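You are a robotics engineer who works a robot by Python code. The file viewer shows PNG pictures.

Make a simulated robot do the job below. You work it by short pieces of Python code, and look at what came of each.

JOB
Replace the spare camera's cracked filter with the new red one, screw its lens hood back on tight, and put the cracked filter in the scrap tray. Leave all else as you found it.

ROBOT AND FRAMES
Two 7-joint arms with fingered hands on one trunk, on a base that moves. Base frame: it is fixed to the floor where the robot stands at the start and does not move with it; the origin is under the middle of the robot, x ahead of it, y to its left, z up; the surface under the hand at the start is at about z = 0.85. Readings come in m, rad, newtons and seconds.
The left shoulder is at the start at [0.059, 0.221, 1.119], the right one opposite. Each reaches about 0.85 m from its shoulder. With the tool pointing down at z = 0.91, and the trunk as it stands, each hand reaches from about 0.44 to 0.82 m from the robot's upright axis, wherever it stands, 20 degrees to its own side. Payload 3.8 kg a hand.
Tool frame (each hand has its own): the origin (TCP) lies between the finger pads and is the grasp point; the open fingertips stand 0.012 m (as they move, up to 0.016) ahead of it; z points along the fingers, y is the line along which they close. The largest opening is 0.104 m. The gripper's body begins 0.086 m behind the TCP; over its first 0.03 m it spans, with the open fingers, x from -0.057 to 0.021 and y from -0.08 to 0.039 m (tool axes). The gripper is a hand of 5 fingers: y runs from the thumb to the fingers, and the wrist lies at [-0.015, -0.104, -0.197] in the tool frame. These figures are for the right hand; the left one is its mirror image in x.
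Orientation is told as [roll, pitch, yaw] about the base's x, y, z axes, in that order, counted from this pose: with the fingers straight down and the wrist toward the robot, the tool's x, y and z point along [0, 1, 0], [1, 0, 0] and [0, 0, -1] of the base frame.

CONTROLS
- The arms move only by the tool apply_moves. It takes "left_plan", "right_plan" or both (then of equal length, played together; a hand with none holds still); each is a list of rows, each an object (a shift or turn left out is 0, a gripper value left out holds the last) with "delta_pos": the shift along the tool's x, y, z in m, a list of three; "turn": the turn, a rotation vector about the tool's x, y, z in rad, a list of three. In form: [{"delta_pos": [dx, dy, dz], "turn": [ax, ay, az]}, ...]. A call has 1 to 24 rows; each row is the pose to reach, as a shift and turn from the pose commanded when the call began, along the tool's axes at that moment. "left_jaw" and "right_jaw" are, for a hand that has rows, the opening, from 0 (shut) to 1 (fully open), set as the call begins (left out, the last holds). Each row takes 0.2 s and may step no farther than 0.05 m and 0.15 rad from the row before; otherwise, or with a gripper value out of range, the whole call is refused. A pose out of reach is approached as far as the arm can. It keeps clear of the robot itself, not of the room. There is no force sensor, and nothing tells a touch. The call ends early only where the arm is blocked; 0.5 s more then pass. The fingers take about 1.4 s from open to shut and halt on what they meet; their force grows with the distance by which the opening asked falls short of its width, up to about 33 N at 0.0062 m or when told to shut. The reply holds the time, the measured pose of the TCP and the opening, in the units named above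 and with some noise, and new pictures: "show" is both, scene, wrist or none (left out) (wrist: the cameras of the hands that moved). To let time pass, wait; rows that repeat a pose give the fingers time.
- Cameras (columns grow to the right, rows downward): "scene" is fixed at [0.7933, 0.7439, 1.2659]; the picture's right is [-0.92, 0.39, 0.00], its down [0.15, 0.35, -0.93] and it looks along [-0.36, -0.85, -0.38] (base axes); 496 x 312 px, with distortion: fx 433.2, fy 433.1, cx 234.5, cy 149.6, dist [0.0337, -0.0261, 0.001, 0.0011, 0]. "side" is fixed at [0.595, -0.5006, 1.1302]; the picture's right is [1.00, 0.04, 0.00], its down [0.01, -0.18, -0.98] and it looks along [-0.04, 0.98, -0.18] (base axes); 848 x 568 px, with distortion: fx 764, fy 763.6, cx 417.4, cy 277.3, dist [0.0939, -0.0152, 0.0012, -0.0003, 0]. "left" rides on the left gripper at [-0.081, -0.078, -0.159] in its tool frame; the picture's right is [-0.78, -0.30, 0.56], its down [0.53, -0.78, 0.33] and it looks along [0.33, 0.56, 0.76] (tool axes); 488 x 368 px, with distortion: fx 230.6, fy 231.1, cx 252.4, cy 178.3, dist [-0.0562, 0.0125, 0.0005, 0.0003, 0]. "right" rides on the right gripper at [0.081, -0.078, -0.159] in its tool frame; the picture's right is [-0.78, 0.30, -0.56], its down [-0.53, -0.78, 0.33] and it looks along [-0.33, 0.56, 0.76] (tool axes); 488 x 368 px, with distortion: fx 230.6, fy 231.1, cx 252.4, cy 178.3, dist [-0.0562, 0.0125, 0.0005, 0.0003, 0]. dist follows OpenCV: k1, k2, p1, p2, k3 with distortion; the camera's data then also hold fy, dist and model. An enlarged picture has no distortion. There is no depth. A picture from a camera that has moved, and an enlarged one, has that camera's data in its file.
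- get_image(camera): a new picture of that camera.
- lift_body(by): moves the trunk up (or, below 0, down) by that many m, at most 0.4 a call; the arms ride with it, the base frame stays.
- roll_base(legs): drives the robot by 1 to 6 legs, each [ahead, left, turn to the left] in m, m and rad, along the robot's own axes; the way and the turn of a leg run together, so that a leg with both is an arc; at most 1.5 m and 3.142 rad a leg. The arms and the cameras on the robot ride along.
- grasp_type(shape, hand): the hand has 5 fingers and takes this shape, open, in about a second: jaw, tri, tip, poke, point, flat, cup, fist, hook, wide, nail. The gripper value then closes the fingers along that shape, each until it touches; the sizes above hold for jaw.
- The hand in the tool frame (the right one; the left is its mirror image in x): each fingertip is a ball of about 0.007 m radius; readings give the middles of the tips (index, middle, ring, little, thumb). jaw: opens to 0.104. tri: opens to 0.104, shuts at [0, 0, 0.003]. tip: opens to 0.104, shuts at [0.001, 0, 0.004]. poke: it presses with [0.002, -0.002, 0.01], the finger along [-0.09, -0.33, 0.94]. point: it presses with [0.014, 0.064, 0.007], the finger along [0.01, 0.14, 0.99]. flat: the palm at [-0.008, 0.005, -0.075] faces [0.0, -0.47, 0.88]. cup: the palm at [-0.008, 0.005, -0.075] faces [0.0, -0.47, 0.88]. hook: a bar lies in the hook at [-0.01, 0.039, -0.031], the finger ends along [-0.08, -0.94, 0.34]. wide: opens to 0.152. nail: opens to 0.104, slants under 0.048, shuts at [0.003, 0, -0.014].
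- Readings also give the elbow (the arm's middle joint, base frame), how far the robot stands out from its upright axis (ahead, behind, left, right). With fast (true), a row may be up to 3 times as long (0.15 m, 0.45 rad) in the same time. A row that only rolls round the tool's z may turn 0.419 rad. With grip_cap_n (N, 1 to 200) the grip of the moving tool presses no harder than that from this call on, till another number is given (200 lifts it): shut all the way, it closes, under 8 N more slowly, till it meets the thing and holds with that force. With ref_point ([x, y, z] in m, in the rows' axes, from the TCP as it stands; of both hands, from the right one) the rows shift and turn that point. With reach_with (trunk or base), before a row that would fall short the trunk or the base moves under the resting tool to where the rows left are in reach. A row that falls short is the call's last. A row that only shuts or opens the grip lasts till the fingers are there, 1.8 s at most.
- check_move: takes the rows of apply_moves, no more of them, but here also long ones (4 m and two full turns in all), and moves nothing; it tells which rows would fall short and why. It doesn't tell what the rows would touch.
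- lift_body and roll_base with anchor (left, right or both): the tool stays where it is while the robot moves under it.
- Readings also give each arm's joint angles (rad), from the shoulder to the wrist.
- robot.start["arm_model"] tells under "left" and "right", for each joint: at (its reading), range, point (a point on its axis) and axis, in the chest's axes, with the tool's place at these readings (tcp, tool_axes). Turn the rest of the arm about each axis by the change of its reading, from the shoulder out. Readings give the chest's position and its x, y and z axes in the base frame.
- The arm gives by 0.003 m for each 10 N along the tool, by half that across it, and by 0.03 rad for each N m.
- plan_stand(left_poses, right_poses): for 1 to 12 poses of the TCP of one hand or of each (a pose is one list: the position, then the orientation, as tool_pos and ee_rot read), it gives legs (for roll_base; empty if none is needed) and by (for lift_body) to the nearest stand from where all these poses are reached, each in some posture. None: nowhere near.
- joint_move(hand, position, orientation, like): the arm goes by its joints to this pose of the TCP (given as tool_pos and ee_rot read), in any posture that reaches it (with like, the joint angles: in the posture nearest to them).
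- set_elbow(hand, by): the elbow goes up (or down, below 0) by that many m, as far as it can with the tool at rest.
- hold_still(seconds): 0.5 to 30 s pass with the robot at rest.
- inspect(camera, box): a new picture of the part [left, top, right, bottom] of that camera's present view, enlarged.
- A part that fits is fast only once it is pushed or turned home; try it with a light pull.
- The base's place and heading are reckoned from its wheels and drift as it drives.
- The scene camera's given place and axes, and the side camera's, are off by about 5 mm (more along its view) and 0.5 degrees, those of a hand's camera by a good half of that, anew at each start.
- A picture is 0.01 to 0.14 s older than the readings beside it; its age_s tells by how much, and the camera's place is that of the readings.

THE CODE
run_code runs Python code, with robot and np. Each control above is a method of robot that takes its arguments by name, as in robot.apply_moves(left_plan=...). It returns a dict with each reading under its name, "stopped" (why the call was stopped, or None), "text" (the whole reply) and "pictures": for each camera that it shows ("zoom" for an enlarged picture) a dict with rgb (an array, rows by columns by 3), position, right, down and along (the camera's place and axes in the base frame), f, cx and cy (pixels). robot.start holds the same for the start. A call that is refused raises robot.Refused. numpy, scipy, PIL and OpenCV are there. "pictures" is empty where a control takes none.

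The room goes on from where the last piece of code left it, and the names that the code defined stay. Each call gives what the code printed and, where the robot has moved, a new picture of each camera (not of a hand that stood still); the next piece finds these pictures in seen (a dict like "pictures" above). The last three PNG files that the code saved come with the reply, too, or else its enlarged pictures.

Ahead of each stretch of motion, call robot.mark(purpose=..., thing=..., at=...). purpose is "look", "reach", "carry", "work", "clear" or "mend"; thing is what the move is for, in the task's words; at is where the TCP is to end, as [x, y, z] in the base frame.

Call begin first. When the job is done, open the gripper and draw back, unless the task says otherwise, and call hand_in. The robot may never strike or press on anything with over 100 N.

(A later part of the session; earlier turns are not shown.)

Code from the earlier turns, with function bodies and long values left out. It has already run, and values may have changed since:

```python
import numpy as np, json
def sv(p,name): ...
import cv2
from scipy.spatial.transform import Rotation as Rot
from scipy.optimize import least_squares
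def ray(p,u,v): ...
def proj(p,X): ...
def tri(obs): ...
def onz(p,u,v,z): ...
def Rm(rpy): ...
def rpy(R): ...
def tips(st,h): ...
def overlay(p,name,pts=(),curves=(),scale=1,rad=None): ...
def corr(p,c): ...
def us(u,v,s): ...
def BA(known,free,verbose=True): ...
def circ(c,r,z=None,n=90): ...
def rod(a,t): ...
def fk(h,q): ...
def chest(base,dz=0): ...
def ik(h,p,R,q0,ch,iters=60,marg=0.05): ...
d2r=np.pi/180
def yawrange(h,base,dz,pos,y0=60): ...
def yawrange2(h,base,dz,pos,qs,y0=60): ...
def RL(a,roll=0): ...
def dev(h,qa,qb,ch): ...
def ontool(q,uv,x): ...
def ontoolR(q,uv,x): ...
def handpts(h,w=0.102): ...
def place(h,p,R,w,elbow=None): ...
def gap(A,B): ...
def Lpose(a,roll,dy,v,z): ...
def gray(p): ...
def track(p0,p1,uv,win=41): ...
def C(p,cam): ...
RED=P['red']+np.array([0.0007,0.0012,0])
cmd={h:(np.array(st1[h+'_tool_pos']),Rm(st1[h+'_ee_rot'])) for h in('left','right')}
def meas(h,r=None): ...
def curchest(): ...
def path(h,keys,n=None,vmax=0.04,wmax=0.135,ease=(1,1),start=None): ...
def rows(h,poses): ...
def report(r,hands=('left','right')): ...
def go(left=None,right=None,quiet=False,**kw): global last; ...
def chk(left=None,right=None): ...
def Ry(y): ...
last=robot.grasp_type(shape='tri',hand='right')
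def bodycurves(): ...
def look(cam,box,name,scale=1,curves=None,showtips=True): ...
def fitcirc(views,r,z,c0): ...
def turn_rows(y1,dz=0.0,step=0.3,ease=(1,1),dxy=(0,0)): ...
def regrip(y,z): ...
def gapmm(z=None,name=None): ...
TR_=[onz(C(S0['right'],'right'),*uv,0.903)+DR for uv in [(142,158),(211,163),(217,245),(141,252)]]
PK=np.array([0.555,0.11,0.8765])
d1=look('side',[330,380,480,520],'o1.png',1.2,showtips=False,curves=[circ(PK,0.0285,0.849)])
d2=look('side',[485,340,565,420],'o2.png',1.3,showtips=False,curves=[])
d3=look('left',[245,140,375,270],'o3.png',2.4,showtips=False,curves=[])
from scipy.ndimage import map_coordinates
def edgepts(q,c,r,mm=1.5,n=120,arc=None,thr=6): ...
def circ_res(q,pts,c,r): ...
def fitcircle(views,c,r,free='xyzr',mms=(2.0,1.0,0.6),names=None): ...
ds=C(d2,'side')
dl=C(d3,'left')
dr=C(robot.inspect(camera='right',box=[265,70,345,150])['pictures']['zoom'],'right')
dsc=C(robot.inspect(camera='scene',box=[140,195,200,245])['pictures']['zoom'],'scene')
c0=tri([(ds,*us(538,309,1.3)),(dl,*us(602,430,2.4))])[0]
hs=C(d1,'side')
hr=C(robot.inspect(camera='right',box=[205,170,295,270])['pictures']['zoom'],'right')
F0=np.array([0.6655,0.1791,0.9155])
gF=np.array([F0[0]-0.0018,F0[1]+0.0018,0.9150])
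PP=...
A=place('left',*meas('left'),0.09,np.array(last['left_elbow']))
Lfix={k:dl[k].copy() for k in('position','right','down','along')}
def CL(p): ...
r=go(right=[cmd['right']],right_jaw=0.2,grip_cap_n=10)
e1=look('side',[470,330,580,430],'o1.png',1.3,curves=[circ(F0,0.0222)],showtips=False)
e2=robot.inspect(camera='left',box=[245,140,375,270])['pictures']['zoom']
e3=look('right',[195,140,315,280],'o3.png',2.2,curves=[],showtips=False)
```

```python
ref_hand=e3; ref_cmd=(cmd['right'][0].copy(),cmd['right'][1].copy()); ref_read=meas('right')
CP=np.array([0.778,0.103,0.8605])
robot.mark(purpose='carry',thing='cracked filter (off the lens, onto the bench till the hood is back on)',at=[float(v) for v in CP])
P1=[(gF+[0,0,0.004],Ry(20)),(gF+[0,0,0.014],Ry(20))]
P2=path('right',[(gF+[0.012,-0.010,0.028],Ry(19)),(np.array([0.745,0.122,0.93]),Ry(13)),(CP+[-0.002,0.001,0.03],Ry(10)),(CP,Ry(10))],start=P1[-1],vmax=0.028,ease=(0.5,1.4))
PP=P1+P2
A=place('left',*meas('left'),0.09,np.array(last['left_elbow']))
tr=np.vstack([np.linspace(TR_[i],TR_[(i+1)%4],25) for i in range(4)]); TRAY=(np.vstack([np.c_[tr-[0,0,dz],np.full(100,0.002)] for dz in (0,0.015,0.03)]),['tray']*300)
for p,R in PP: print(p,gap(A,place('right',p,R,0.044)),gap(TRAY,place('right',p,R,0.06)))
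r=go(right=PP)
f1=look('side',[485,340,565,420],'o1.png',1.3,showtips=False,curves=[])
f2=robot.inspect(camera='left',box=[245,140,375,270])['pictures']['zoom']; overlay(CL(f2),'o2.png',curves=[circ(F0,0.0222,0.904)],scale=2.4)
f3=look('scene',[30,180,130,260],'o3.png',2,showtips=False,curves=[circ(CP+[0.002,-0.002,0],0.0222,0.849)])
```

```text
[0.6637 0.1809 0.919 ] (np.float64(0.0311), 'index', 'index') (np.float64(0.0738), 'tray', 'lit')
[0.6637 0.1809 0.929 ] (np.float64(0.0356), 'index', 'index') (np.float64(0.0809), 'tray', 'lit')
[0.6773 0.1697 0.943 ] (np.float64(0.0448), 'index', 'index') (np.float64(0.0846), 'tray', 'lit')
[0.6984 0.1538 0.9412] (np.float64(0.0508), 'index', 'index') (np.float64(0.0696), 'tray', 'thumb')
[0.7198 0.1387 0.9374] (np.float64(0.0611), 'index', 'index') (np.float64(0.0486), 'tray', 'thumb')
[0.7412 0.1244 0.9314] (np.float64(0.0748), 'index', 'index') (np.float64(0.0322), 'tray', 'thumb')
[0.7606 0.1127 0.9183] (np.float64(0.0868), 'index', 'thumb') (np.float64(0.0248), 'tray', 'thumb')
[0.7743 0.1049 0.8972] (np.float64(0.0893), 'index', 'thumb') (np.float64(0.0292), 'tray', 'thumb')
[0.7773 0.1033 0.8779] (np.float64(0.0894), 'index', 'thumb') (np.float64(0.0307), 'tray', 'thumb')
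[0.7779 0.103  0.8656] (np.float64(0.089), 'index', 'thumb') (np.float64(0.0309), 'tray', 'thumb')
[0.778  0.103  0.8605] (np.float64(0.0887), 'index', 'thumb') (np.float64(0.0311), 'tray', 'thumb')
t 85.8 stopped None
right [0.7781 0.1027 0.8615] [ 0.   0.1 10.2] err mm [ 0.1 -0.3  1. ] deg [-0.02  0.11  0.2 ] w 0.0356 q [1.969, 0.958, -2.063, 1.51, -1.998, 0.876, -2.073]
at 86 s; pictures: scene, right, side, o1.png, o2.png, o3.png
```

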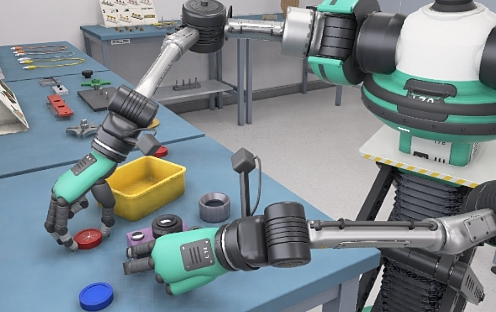

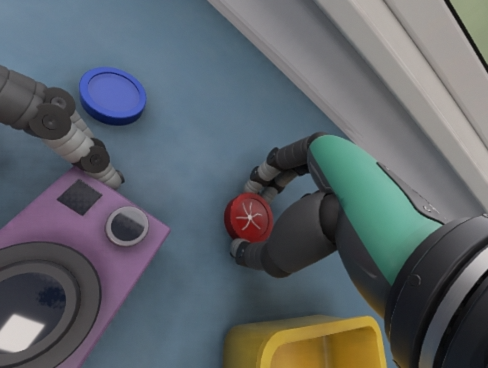

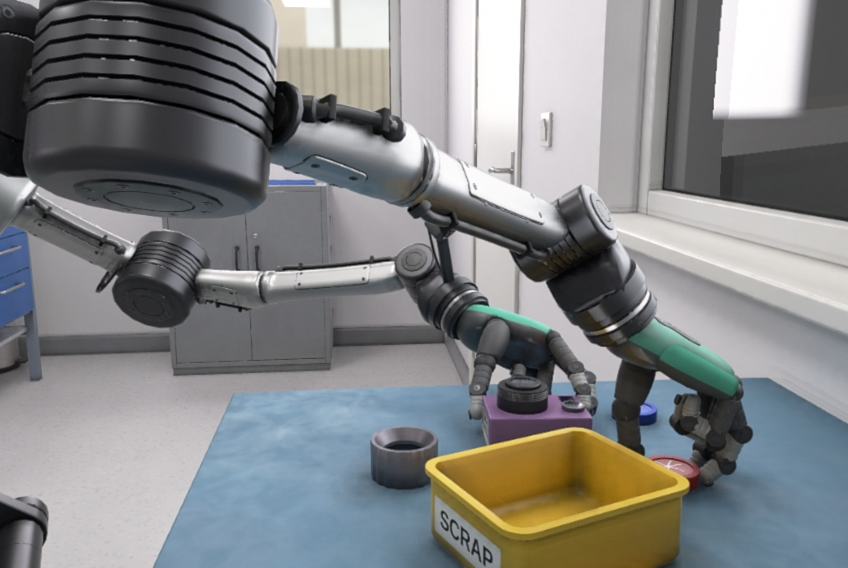

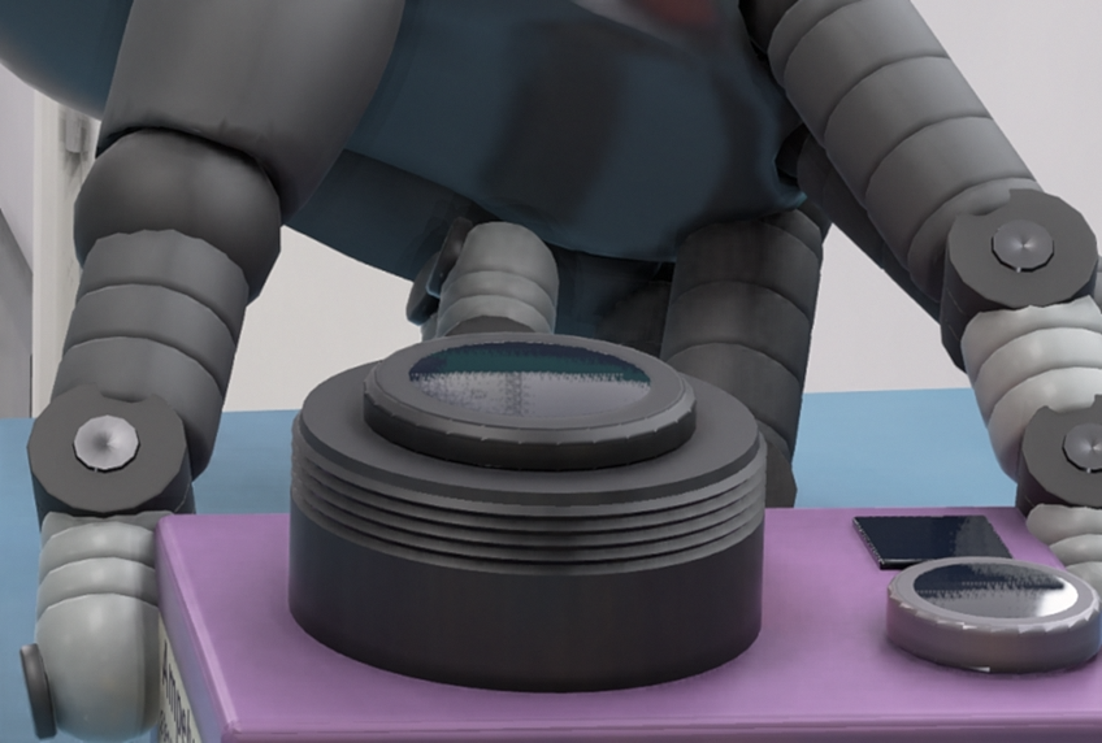

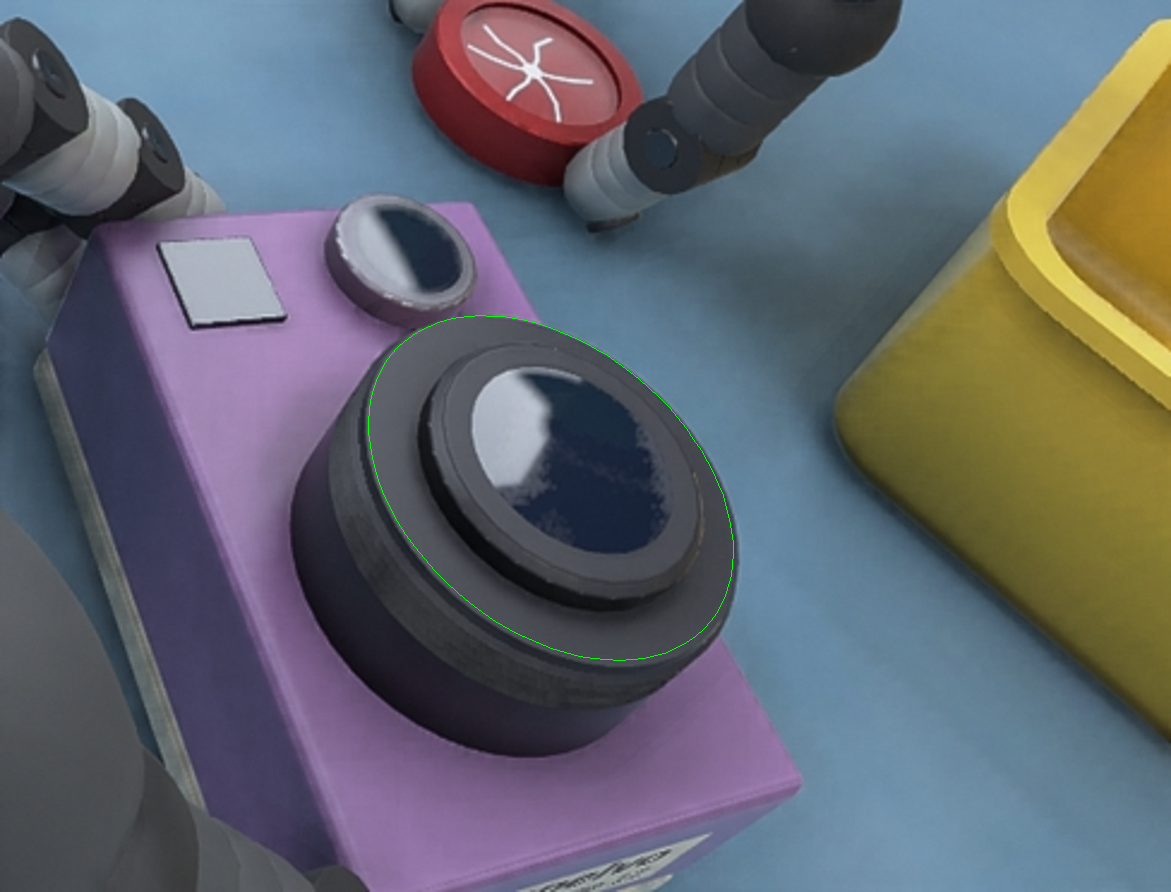

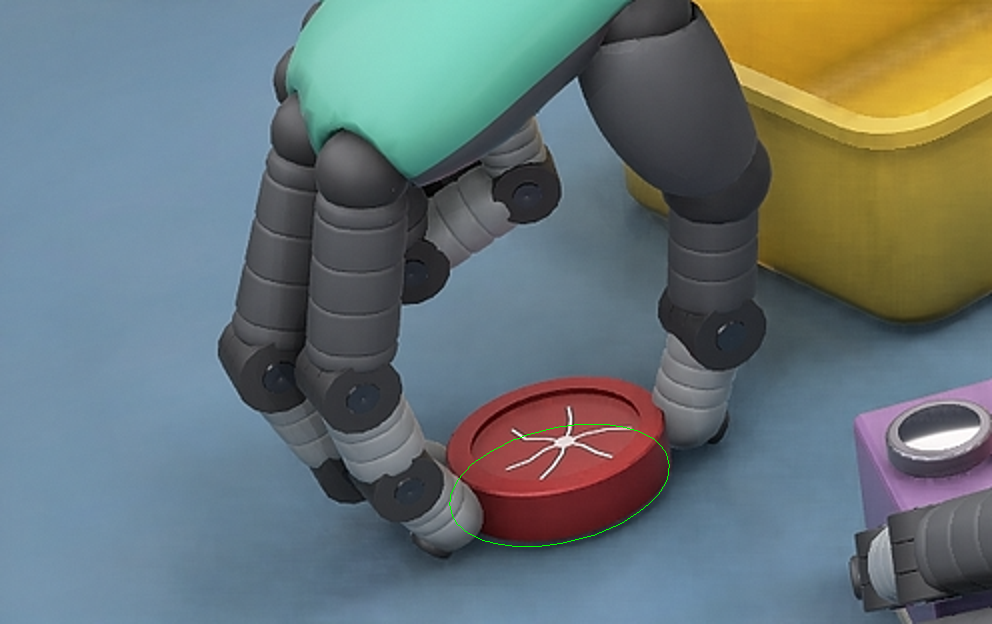

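```python
crack_cmd=(cmd['right'][0].copy(),cmd['right'][1].copy())
robot.mark(purpose='clear',thing='cracked filter',at=[float(CP[0]),float(CP[1]),0.90])
r=go(right=[cmd['right']],right_jaw=0.61,quiet=True)
gR=np.array([RED[0]-0.001,RED[1]+0.001,0.8605])
robot.mark(purpose='reach',thing='new red filter',at=[float(v) for v in gR])
PP=path('right',[(CP+[0.002,0,0.035],Ry(10)),(np.array([0.755,0.065,0.94]),Ry(6)),(np.array([0.63,-0.14,0.94]),Ry(-13)),(gR+[0.004,0.008,0.05],Ry(-19)),(gR+[0,0,0.02],Ry(-20))],vmax=0.045)
for p,R in PP: print(p,gap(TRAY,place('right',p,R,0.064)))
chk(right=PP)
r=go(right=PP)
g1_=look('right',[185,140,315,290],'o1.png',2.2,curves=[circ(RED,0.0222,0.8605)])
g2_=look('scene',[120,110,200,175],'o2.png',2.2,curves=[circ(RED,0.0222,0.8605)])
```

```text
[0.7797 0.103  0.8783] (np.float64(0.031), 'tray', 'thumb')
[0.775  0.0955 0.9163] (np.float64(0.0255), 'tray', 'thumb')
[0.7574 0.0687 0.9395] (np.float64(0.0253), 'tray', 'thumb')
[0.7359 0.0346 0.94  ] (np.float64(0.0371), 'tray', 'thumb')
[0.7149 0.0003 0.94  ] (np.float64(0.0238), 'tray', 'mid')
[ 0.6941 -0.0342  0.94  ] (np.float64(0.0245), 'tray', 'mid')
[ 0.6734 -0.0687  0.94  ] (np.float64(0.0282), 'tray', 'thumb')
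[ 0.6525 -0.1032  0.94  ] (np.float64(0.0309), 'tray', 'thumb')
[ 0.6315 -0.1376  0.94  ] (np.float64(0.0557), 'tray', 'thumb')
[ 0.6103 -0.1709  0.9334] (np.float64(0.0785), 'tray', 'index')
[ 0.5916 -0.2009  0.9147] (np.float64(0.1044), 'tray', 'index')
[ 0.5864 -0.2106  0.8912] (np.float64(0.1125), 'tray', 'index')
[ 0.5858 -0.2121  0.8805] (np.float64(0.1136), 'tray', 'index')
every row is in reach
right fingertips at the last pose, as now bent (base frame): [[0.622, -0.217, 0.877], [0.615, -0.233, 0.878], [0.572, -0.234, 0.941], [0.567, -0.244, 0.947], [0.561, -0.203, 0.879]]
t 91.0 stopped None
right [ 0.5882 -0.2151  0.8825] [  0.3  -0.1 -19.9] err mm [ 2.4 -3.   2. ] deg [ 0.3  -0.17  0.06] w 0.0646 q [2.241, 2.26, -1.998, 2.285, -2.321, 1.325, -2.246]
at 91 s; pictures: scene, right, side, o1.png, o2.png
```

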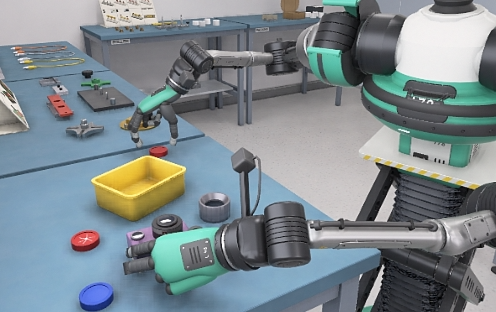

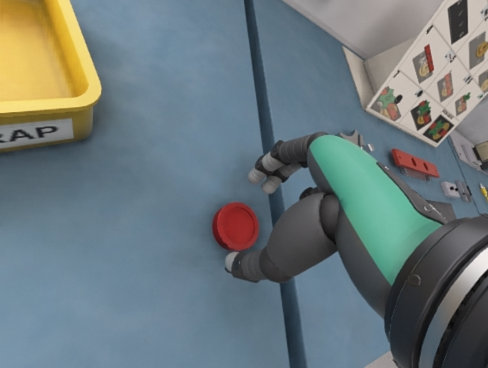

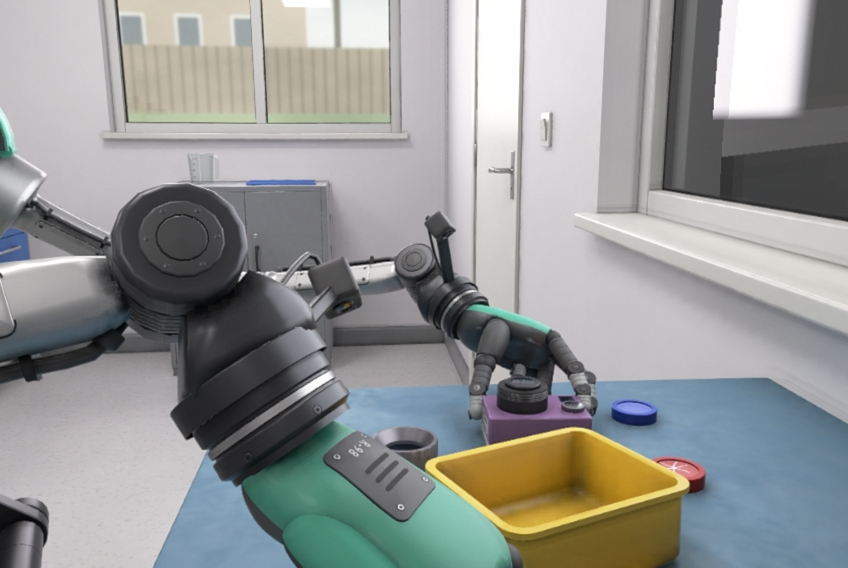

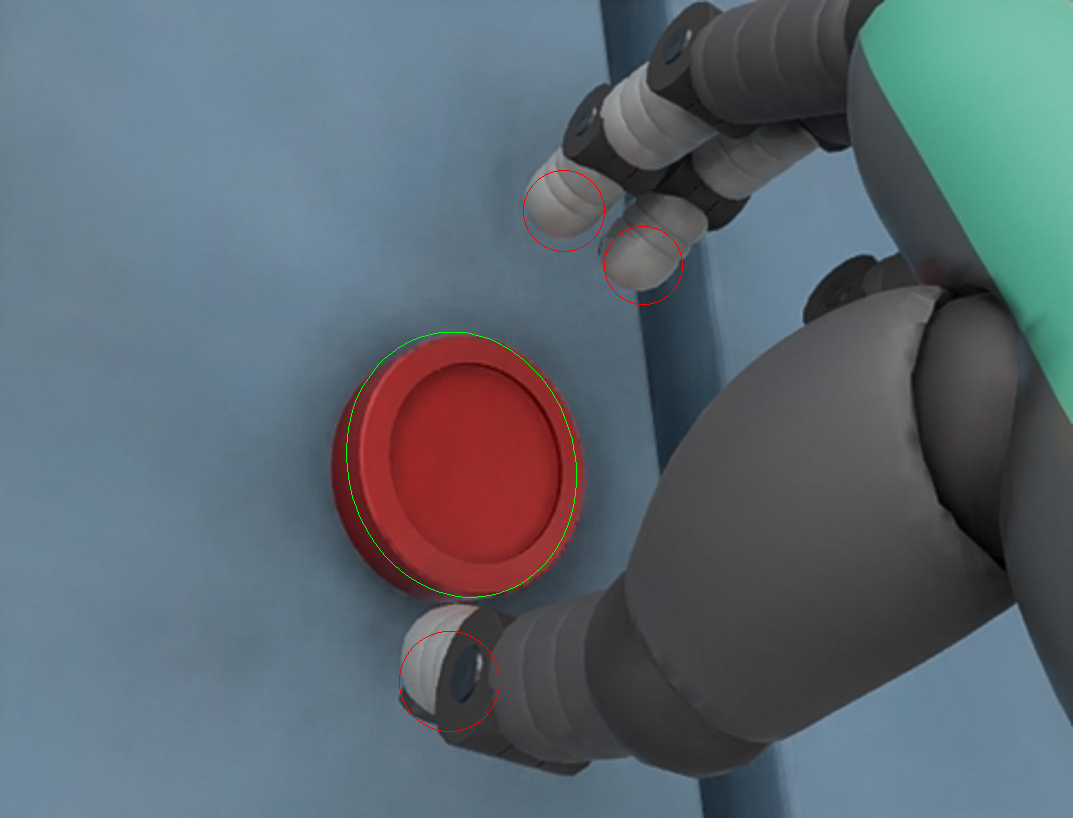

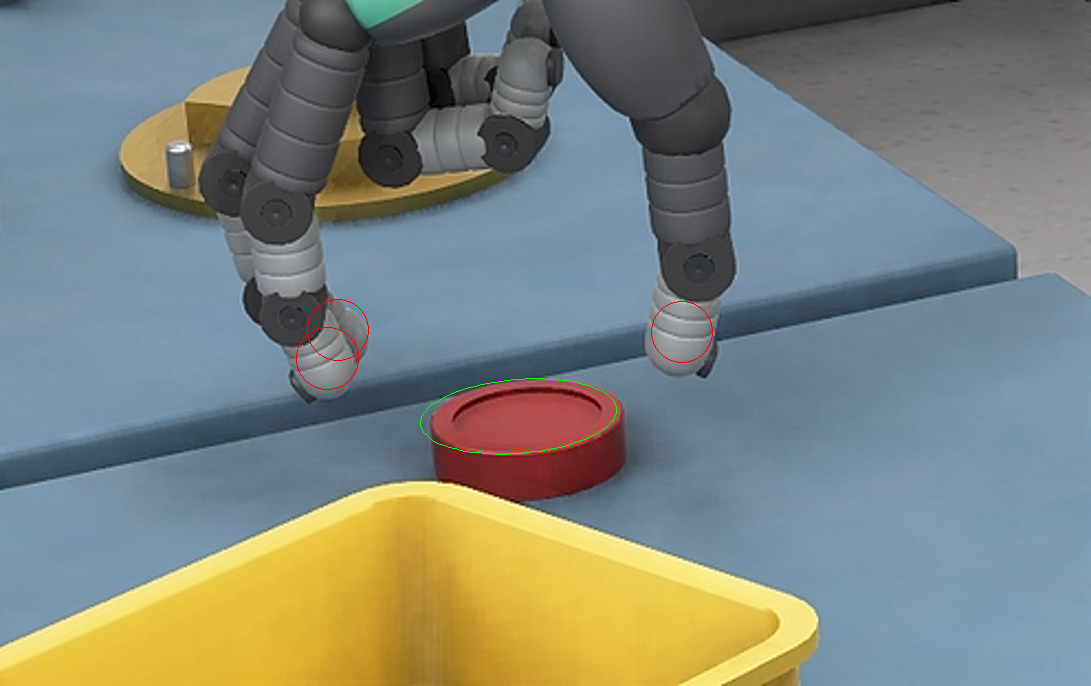

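```python
def intool(c,read): return read[1].T@(c-read[0])
qr_=C(ref_hand,'right')
cref=fitcircle([(qr_,None)],F0+[0.002,0.001,0],0.0215,free='xyr',mms=(3,2,1,.6),names=['o1.png']); print(cref)
cref2=fitcircle([(qr_,None)],cref[0],0.0222,free='xyz',mms=(1.5,1,.6)); print(cref2,intool(cref2[0],ref_read))
qn=C(g1_,'right')
cn=fitcircle([(qn,None)],np.array([RED[0],RED[1]-0.002,0.8605]),0.0215,free='xyr',mms=(3,2,1,.6),names=['o2.png']); print(cn)
cn2=fitcircle([(qn,None)],cn[0],0.0222,free='xyz',mms=(1.5,1,.6)); print(cn2,intool(cn2[0],meas('right')))
print('with fixed heights: ref',intool(cref[0],ref_read),'new',intool(cn[0],meas('right')))
print('scene',fitcircle([(C(g2_,'scene'),None)],np.array([RED[0]-0.002,RED[1],0.8605]),0.0222,free='xy'))
```

```text
(array([0.6682, 0.18  , 0.9155]), np.float64(0.02188), 0.058, [104])
(array([0.6698, 0.1792, 0.9132]), 0.0222, 0.068, [105]) [-0.0029  0.0031  0.0029]
(array([ 0.5869, -0.215 ,  0.8605]), np.float64(0.02189), 0.05, [118])
(array([ 0.5876, -0.2164,  0.858 ]), 0.0222, 0.057, [118]) [-0.0016 -0.0001  0.0245]
with fixed heights: ref [-0.0017  0.0019  0.0006] new [-0.0005 -0.0013  0.022 ]
scene (array([ 0.5856, -0.2121,  0.8605]), 0.0222, 0.103, [96])
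at 91 s; pictures: o1.png, o2.png
```

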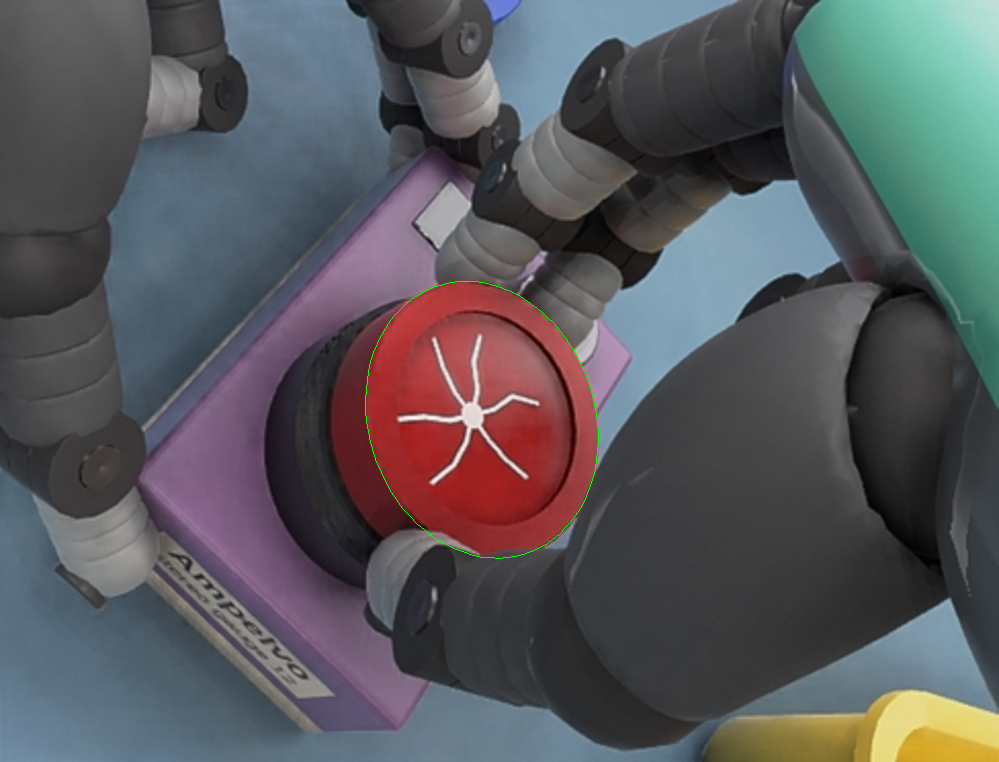

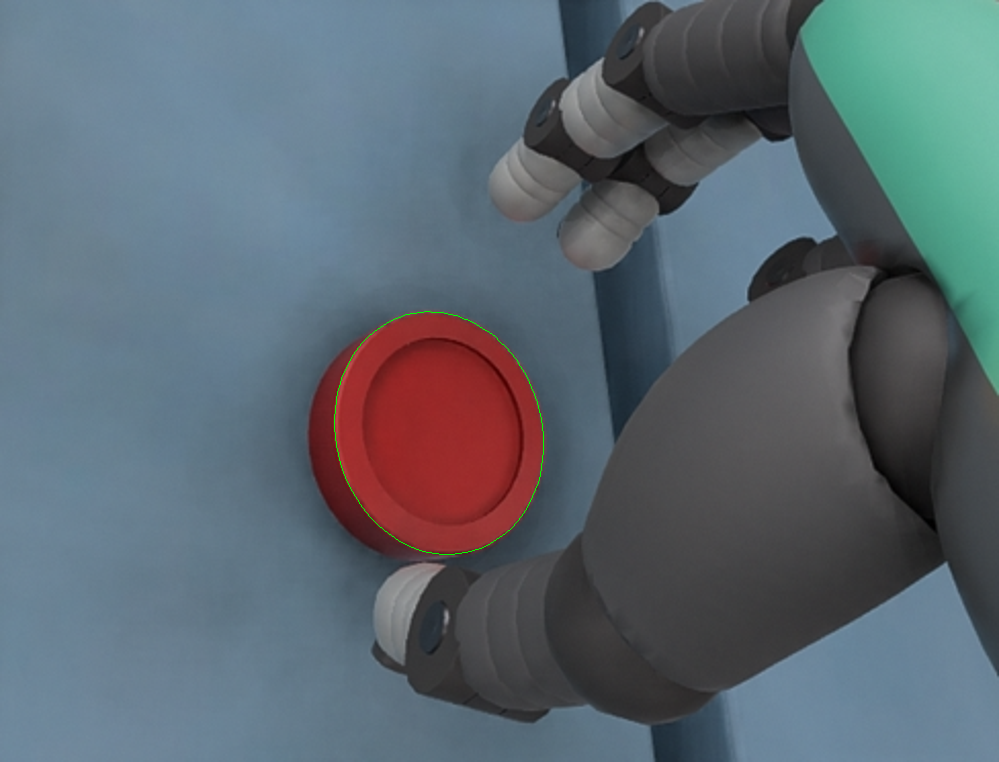

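```python
p0,Rc=cmd['right']
gR2=p0+Rc@np.array([0.0013,-0.0028,0.0205])
robot.mark(purpose='reach',thing='new red filter',at=[float(v) for v in gR2])
r=go(right=path('right',[(gR2,Rc)],n=3,ease=(0.6,1.3)))
def inhand(name=None,c0=(-0.0029,0.0031,0.0029),r=0.0222,box=[195,140,315,280]):
    z=robot.inspect(camera='right',box=box)['pictures']['zoom']; q=C(z,'right'); rd=meas('right')
    c=fitcircle([(q,None)],rd[0]+rd[1]@np.array(c0),r,free='xyz',mms=(3,2,1,.6),names=[name] if name else None)
    return intool(c[0],rd),c[2:]
print(inhand('o1.png'))
g2_=look('scene',[120,110,200,175],'o2.png',2.2,curves=[],showtips=False)
```

```text
t 92.0 stopped None
right [ 0.5841 -0.2123  0.862 ] [  0.3  -0.2 -19.9] err mm [ 0.5 -2.4  2. ] deg [ 0.26 -0.28  0.12] w 0.0648 q [2.222, 2.276, -2.044, 2.29, -2.367, 1.279, -2.22]
(array([-0.0032,  0.0043,  0.0031]), (0.065, [116]))
at 92 s; pictures: scene, right, side, o1.png, o2.png
```

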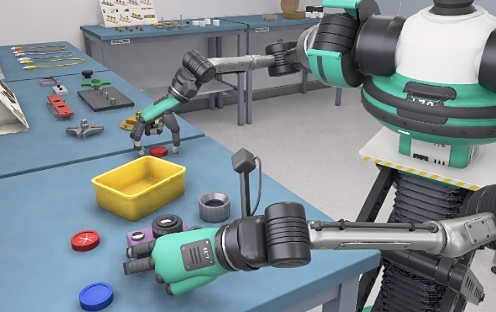

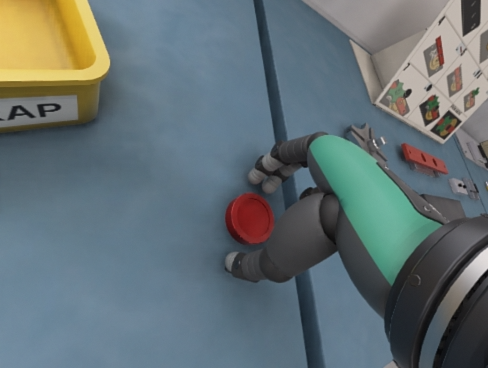

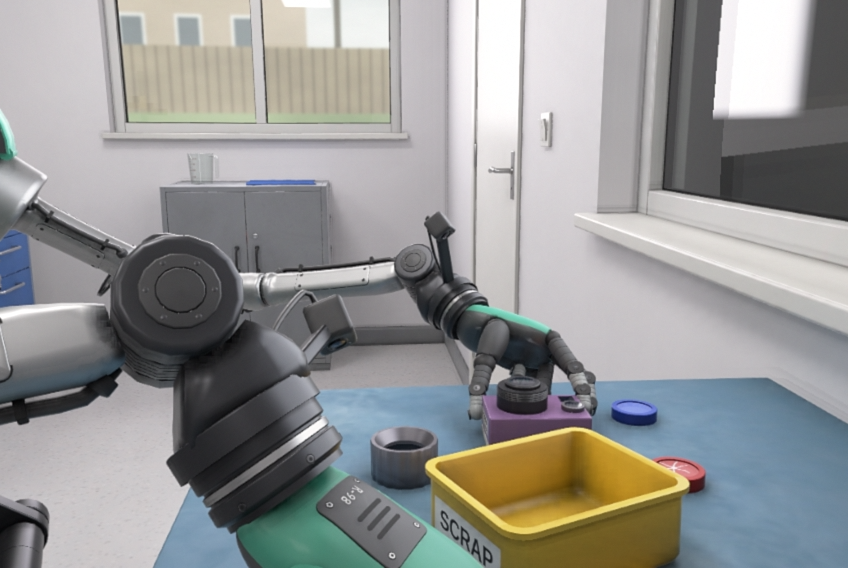

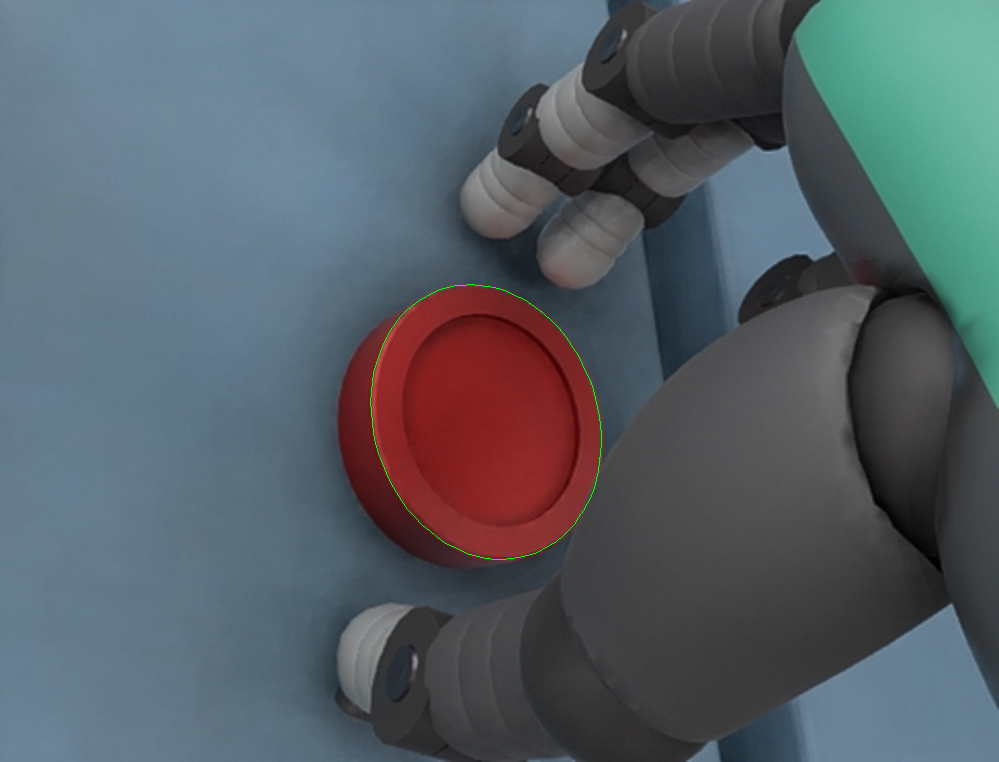

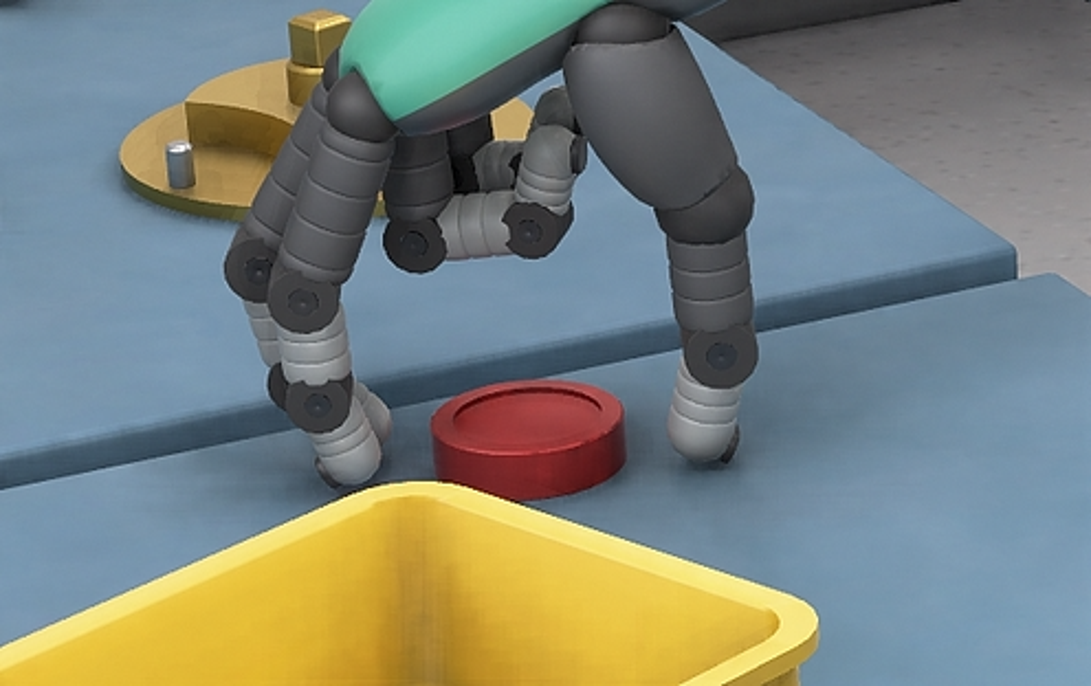

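```python
r=go(right=[cmd['right']],right_jaw=0.2,grip_cap_n=10)
ih,qual=inhand('o1.png'); print(ih,qual,r['right_fingertips'])
ok=0.030<r['right_grip_width']<0.046 and np.linalg.norm(ih-[-0.0029,0.0031,0.0029])<0.003
print(ok)
if ok:
    off=ih-np.array([-0.0029,0.0031,0.0029])
    tgt=ref_cmd[0]-ref_cmd[1]@off+[0,0,0.009]
    robot.mark(purpose='carry',thing='new red filter (onto the lens)',at=[float(v) for v in tgt-[0,0,0.009]])
    p0,Rc=cmd['right']
    P1=[(p0+[0,0,0.005],Rc),(p0+[0,0,0.02],Rc)]
    P2=path('right',[(np.array([0.592,-0.18,0.93]),Ry(-17)),(np.array([0.61,-0.10,0.947]),Ry(-8)),(np.array([0.648,0.11,0.95]),Ry(15)),(tgt+[-0.001,-0.004,0.016],Ry(20)),(tgt,Ry(20))],start=P1[-1],vmax=0.045,ease=(0.3,1.5))
    PP=P1+P2
    for p,R in PP: print(p,gap(TRAY,place('right',p,R,0.044)),gap(A,place('right',p,R,0.044)))
    r=go(right=PP)
    e1=look('side',[485,340,565,420],'o2.png',1.3,curves=[],showtips=False)
    e2=robot.inspect(camera='left',box=[245,140,375,270])['pictures']['zoom']
    fc=fitcircle([(CL(e2),None),(C(e1,'side'),None)],F0+[0,0,0.009],0.0222,free='xyz',mms=(3,2,1,.6),names=['o3.png']); print(fc,fc[0]-F0)
    print(inhand())
```

```text
t 92.7 stopped None
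right [ 0.5836 -0.212   0.8624] [  0.3   0.  -19.9] err mm [ 0.  -2.1  2.4] deg [ 0.32 -0.12  0.12] w 0.0387 q [2.224, 2.276, -2.042, 2.29, -2.361, 1.283, -2.222]
[-0.0031  0.003   0.0043] (0.081, [101]) [[0.0094, 0.0226, 0.0043], [-0.0086, 0.0237, 0.0042], [-0.0254, -0.0065, -0.0551], [-0.0361, -0.0095, -0.0614], [0.0001, -0.0309, 0.0033]]
True
[ 0.5836 -0.2099  0.865 ] (np.float64(0.1092), 'tray', 'index') (np.float64(0.3265), 'thumb', 'cam')
[ 0.5836 -0.2099  0.88  ] (np.float64(0.1103), 'tray', 'index') (np.float64(0.3336), 'thumb', 'cam')
[ 0.5888 -0.1921  0.9189] (np.float64(0.0941), 'tray', 'index') (np.float64(0.3411), 'cam', 'cam')
[ 0.5979 -0.1558  0.9388] (np.float64(0.0624), 'tray', 'index') (np.float64(0.3128), 'cam', 'cam')
[ 0.6071 -0.1141  0.9461] (np.float64(0.0362), 'tray', 'index') (np.float64(0.2787), 'cam', 'cam')
[ 0.6155 -0.0717  0.9478] (np.float64(0.0316), 'tray', 'mid') (np.float64(0.2443), 'cam', 'cam')
[ 0.6232 -0.0291  0.9488] (np.float64(0.0344), 'tray', 'thumb') (np.float64(0.2107), 'cam', 'cam')
[0.6305 0.0136 0.9494] (np.float64(0.0366), 'tray', 'thumb') (np.float64(0.1781), 'cam', 'cam')
[0.6379 0.0563 0.9498] (np.float64(0.0348), 'tray', 'mid') (np.float64(0.1433), 'thumb', 'index')
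[0.6458 0.0989 0.95  ] (np.float64(0.0399), 'tray', 'mid') (np.float64(0.1108), 'thumb', 'index')
[0.6542 0.1391 0.9489] (np.float64(0.0624), 'tray', 'mid') (np.float64(0.0784), 'index', 'index')
[0.6606 0.1681 0.9449] (np.float64(0.0854), 'tray', 'mid') (np.float64(0.054), 'index', 'index')
[0.6634 0.1801 0.9331] (np.float64(0.0834), 'tray', 'lit') (np.float64(0.0383), 'index', 'index')
[0.6637 0.1811 0.9254] (np.float64(0.0784), 'tray', 'lit') (np.float64(0.0337), 'index', 'index')
t 95.9 stopped None
right [0.6643 0.1812 0.9266] [ 0.5  0.  19.8] err mm [0.6 0.1 1.2] deg [ 0.43  0.16 -0.23] w 0.0349 q [2.128, 0.97, -2.021, 1.902, -2.009, 1.068, -1.946]
(array([0.6649, 0.177 , 0.9255]), 0.0222, 0.142, [57, 66]) [-0.0006 -0.0021  0.01  ]
(array([-0.0031,  0.003 ,  0.0075]), (0.133, [47]))
at 96 s; pictures: scene, right, side, o1.png, o2.png, o3.png
```

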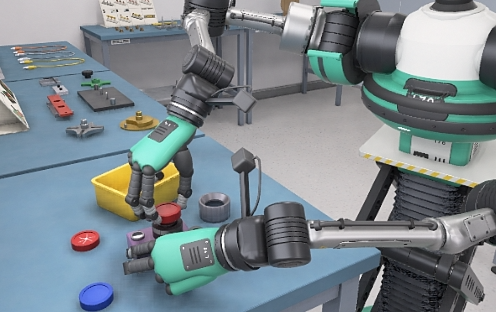

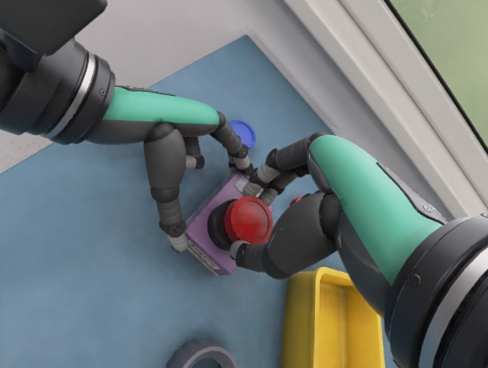

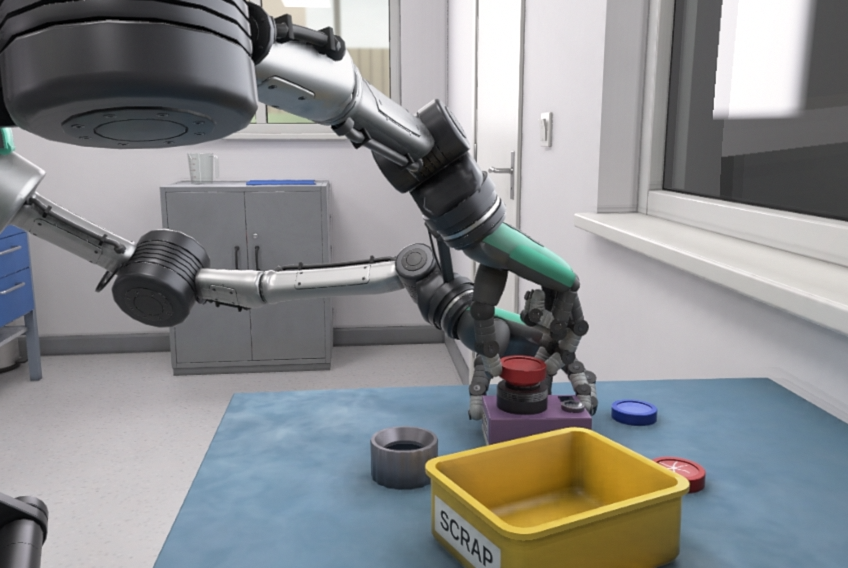

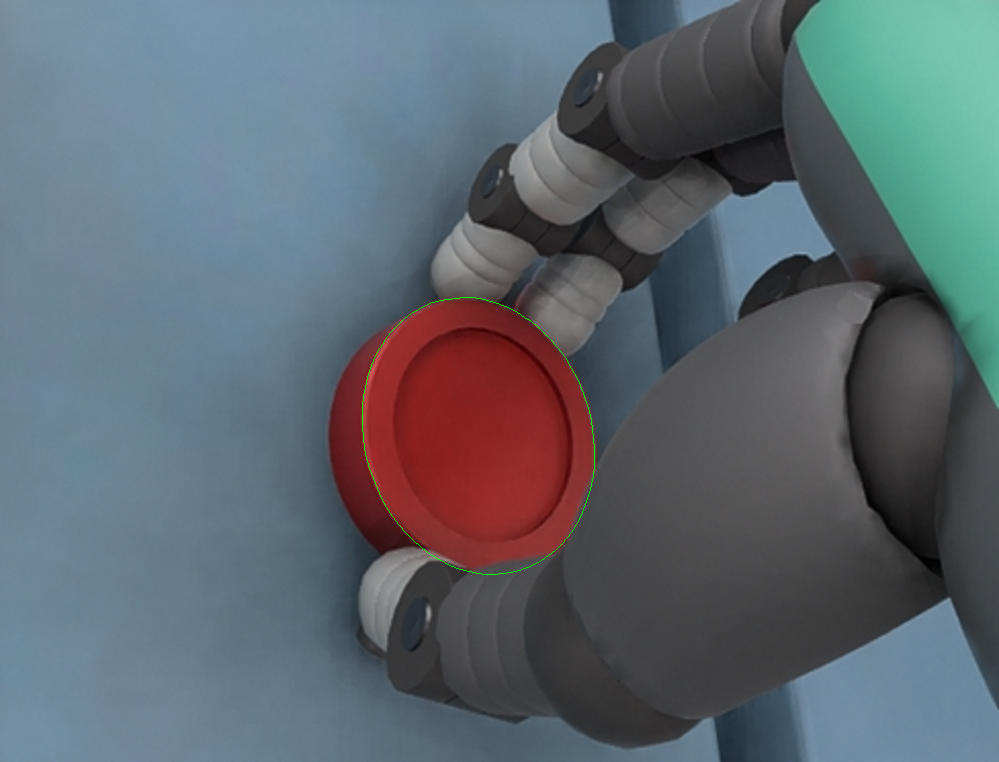

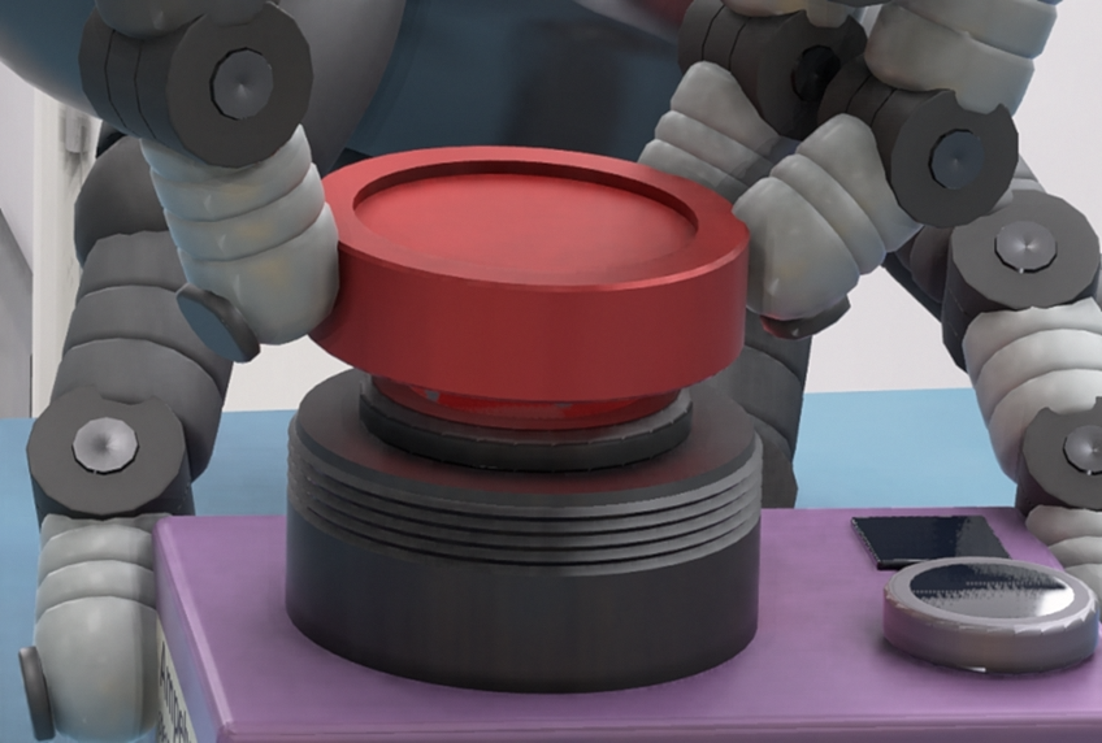

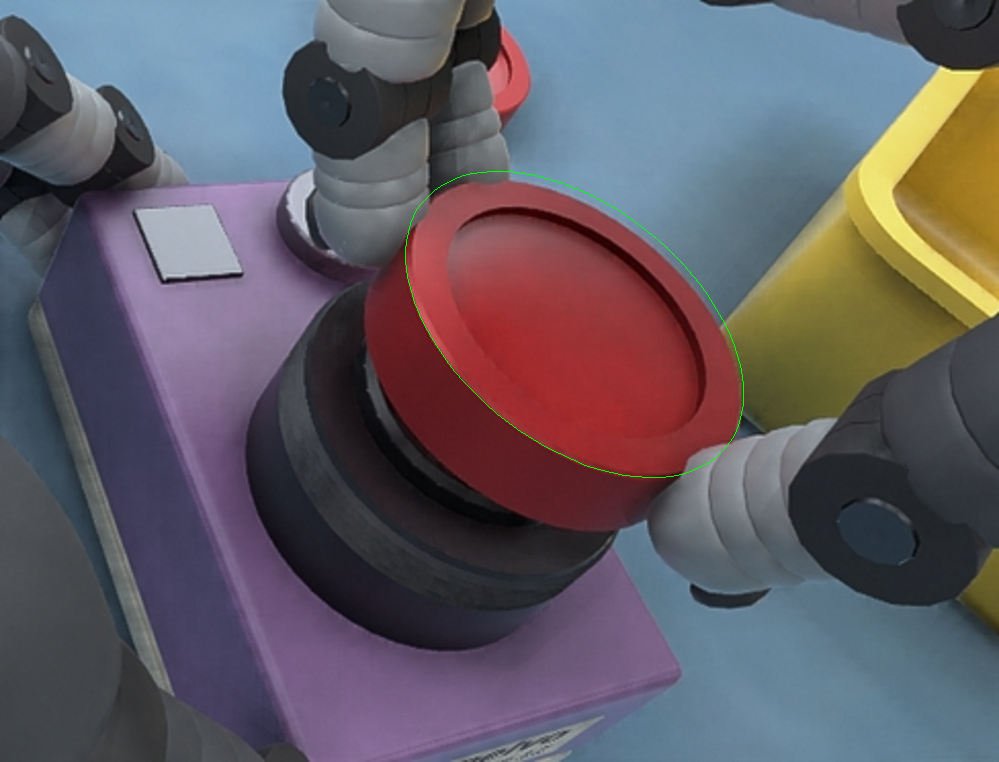

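```python
def circ3(c,r,tl,n=361,a=None,dz=0):
    a=np.linspace(0,2*np.pi,n) if a is None else a
    Rt=Rot.from_rotvec([tl[0],tl[1],0]).as_matrix()
    return c+np.stack([r*np.cos(a),r*np.sin(a),np.full(len(a),dz)],1)@Rt.T
def edge3(q,c,r,tl,mm,arc,dz,n=120,thr=3):
    if '_b' not in q: q['_b']=cv2.GaussianBlur(np.asarray(q['rgb']).astype(np.float32),(0,0),1.0)
    img=q['_b']
    a=np.linspace(0,2*np.pi,n,endpoint=False) if arc is None else np.linspace(arc[0]*d2r,arc[1]*d2r,n//2)
    uv=proj(q,circ3(c,r,tl,a=a,dz=dz)); t=proj(q,circ3(c,r,tl,a=a+1e-3,dz=dz))-uv; t/=np.linalg.norm(t,axis=1)[:,None]; nr=np.stack([t[:,1],-t[:,0]],1)
    k=mm/1000*q['f']/((c-q['position'])@q['along']); s=np.arange(-k,k+.01,0.25); out=[]
    for i in range(len(a)):
        pts=uv[i]+s[:,None]*nr[i]
        if pts.min()<2 or pts[:,0].max()>img.shape[1]-3 or pts[:,1].max()>img.shape[0]-3: continue
        v=np.stack([map_coordinates(img[:,:,ch_],[pts[:,1],pts[:,0]],order=1) for ch_ in range(3)],1)
        g=np.linalg.norm(np.gradient(v,0.25,axis=0),axis=1); j=g.argmax()
        if g[j]>thr and 1<j<len(s)-2: out.append(pts[j])
    return np.array(out)
def res3(q,pts,c,r,tl,dz):
    uv=proj(q,circ3(c,r,tl,dz=dz)); sc=((c-q['position'])@q['along'])/q['f']*1000
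    i=np.linalg.norm(pts[:,None]-uv[None,:-1],axis=2).argmin(1)
    t=uv[i+1]-uv[i]; t/=np.linalg.norm(t,axis=1)[:,None]; d=pts-uv[i]
    return (d[:,0]*t[:,1]-d[:,1]*t[:,0])*sc
def fit5(items,c,tl=(0,0),mms=(2.5,1.5,1.0,0.6),names=None):
    """items: (picture, radius, dz, arc)"""
    x=np.r_[c,np.array(tl)*0.02]
    for mm in mms:
        E=[edge3(q,x[:3],r,x[3:]/0.02,mm,arc,dz) for q,r,dz,arc in items]
        f=lambda d:np.concatenate([res3(q,e,(x+d)[:3],r,(x+d)[3:]/0.02,dz) for (q,r,dz,arc),e in zip(items,E) if len(e)])
        s=least_squares(f,np.zeros(5),x_scale=.001,loss='cauchy',f_scale=max(0.2,mm/4)); x=x+s.x
    if names:
        qs=[]
        for it in items:
            if not any(it[0] is k for k in qs): qs.append(it[0])
        for q,nm in zip(qs,names):
            overlay(q,nm,curves=[circ3(x[:3],r,x[3:]/0.02,dz=dz,a=None if arc is None else np.linspace(arc[0]*d2r,arc[1]*d2r,90)) for qq,r,dz,arc in items if qq is q],scale=1000/q['rgb'].shape[1])
    return x[:3],np.degrees(x[3:]/0.02).round(2),round(float(np.median(np.abs(s.fun))),3),[len(e) for e in E]
def filt_items(ql,qs): return [(ql,0.0222,0,None),(ql,0.0222,-0.0110,(70,170)),(qs,0.0222,0,None),(qs,0.0222,-0.0110,(-160,-30))]
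old=fit5(filt_items(dl,ds),F0,mms=(1.5,1,.6)); print('old seated',old)
new=fit5(filt_items(CL(e2),C(e1,'side')),F0+[-0.001,-0.001,0.0095],tl=(0.06,0.03),names=['o1.png','o2.png']); print('new',new,new[0]-old[0])
print('barrel now vs before',track(d3,e2,(330/2.4,700/2.4),21)-(330/2.4,700/2.4),track(d2,e1,(300/1.3,630/1.3),41)-(300/1.3,630/1.3))
```

```text
old seated (array([0.6656, 0.1791, 0.9154]), array([ 0.34, -0.21]), 0.048, [115, 60, 116, 60])
new (array([0.6641, 0.1774, 0.9254]), array([1.73, 1.35]), 0.09, [100, 55, 94, 59]) [-0.0015 -0.0017  0.01  ]
barrel now vs before [-176.0045 -139.729 ] [-3.0907  1.1693]
at 96 s; pictures: o1.png, o2.png
```

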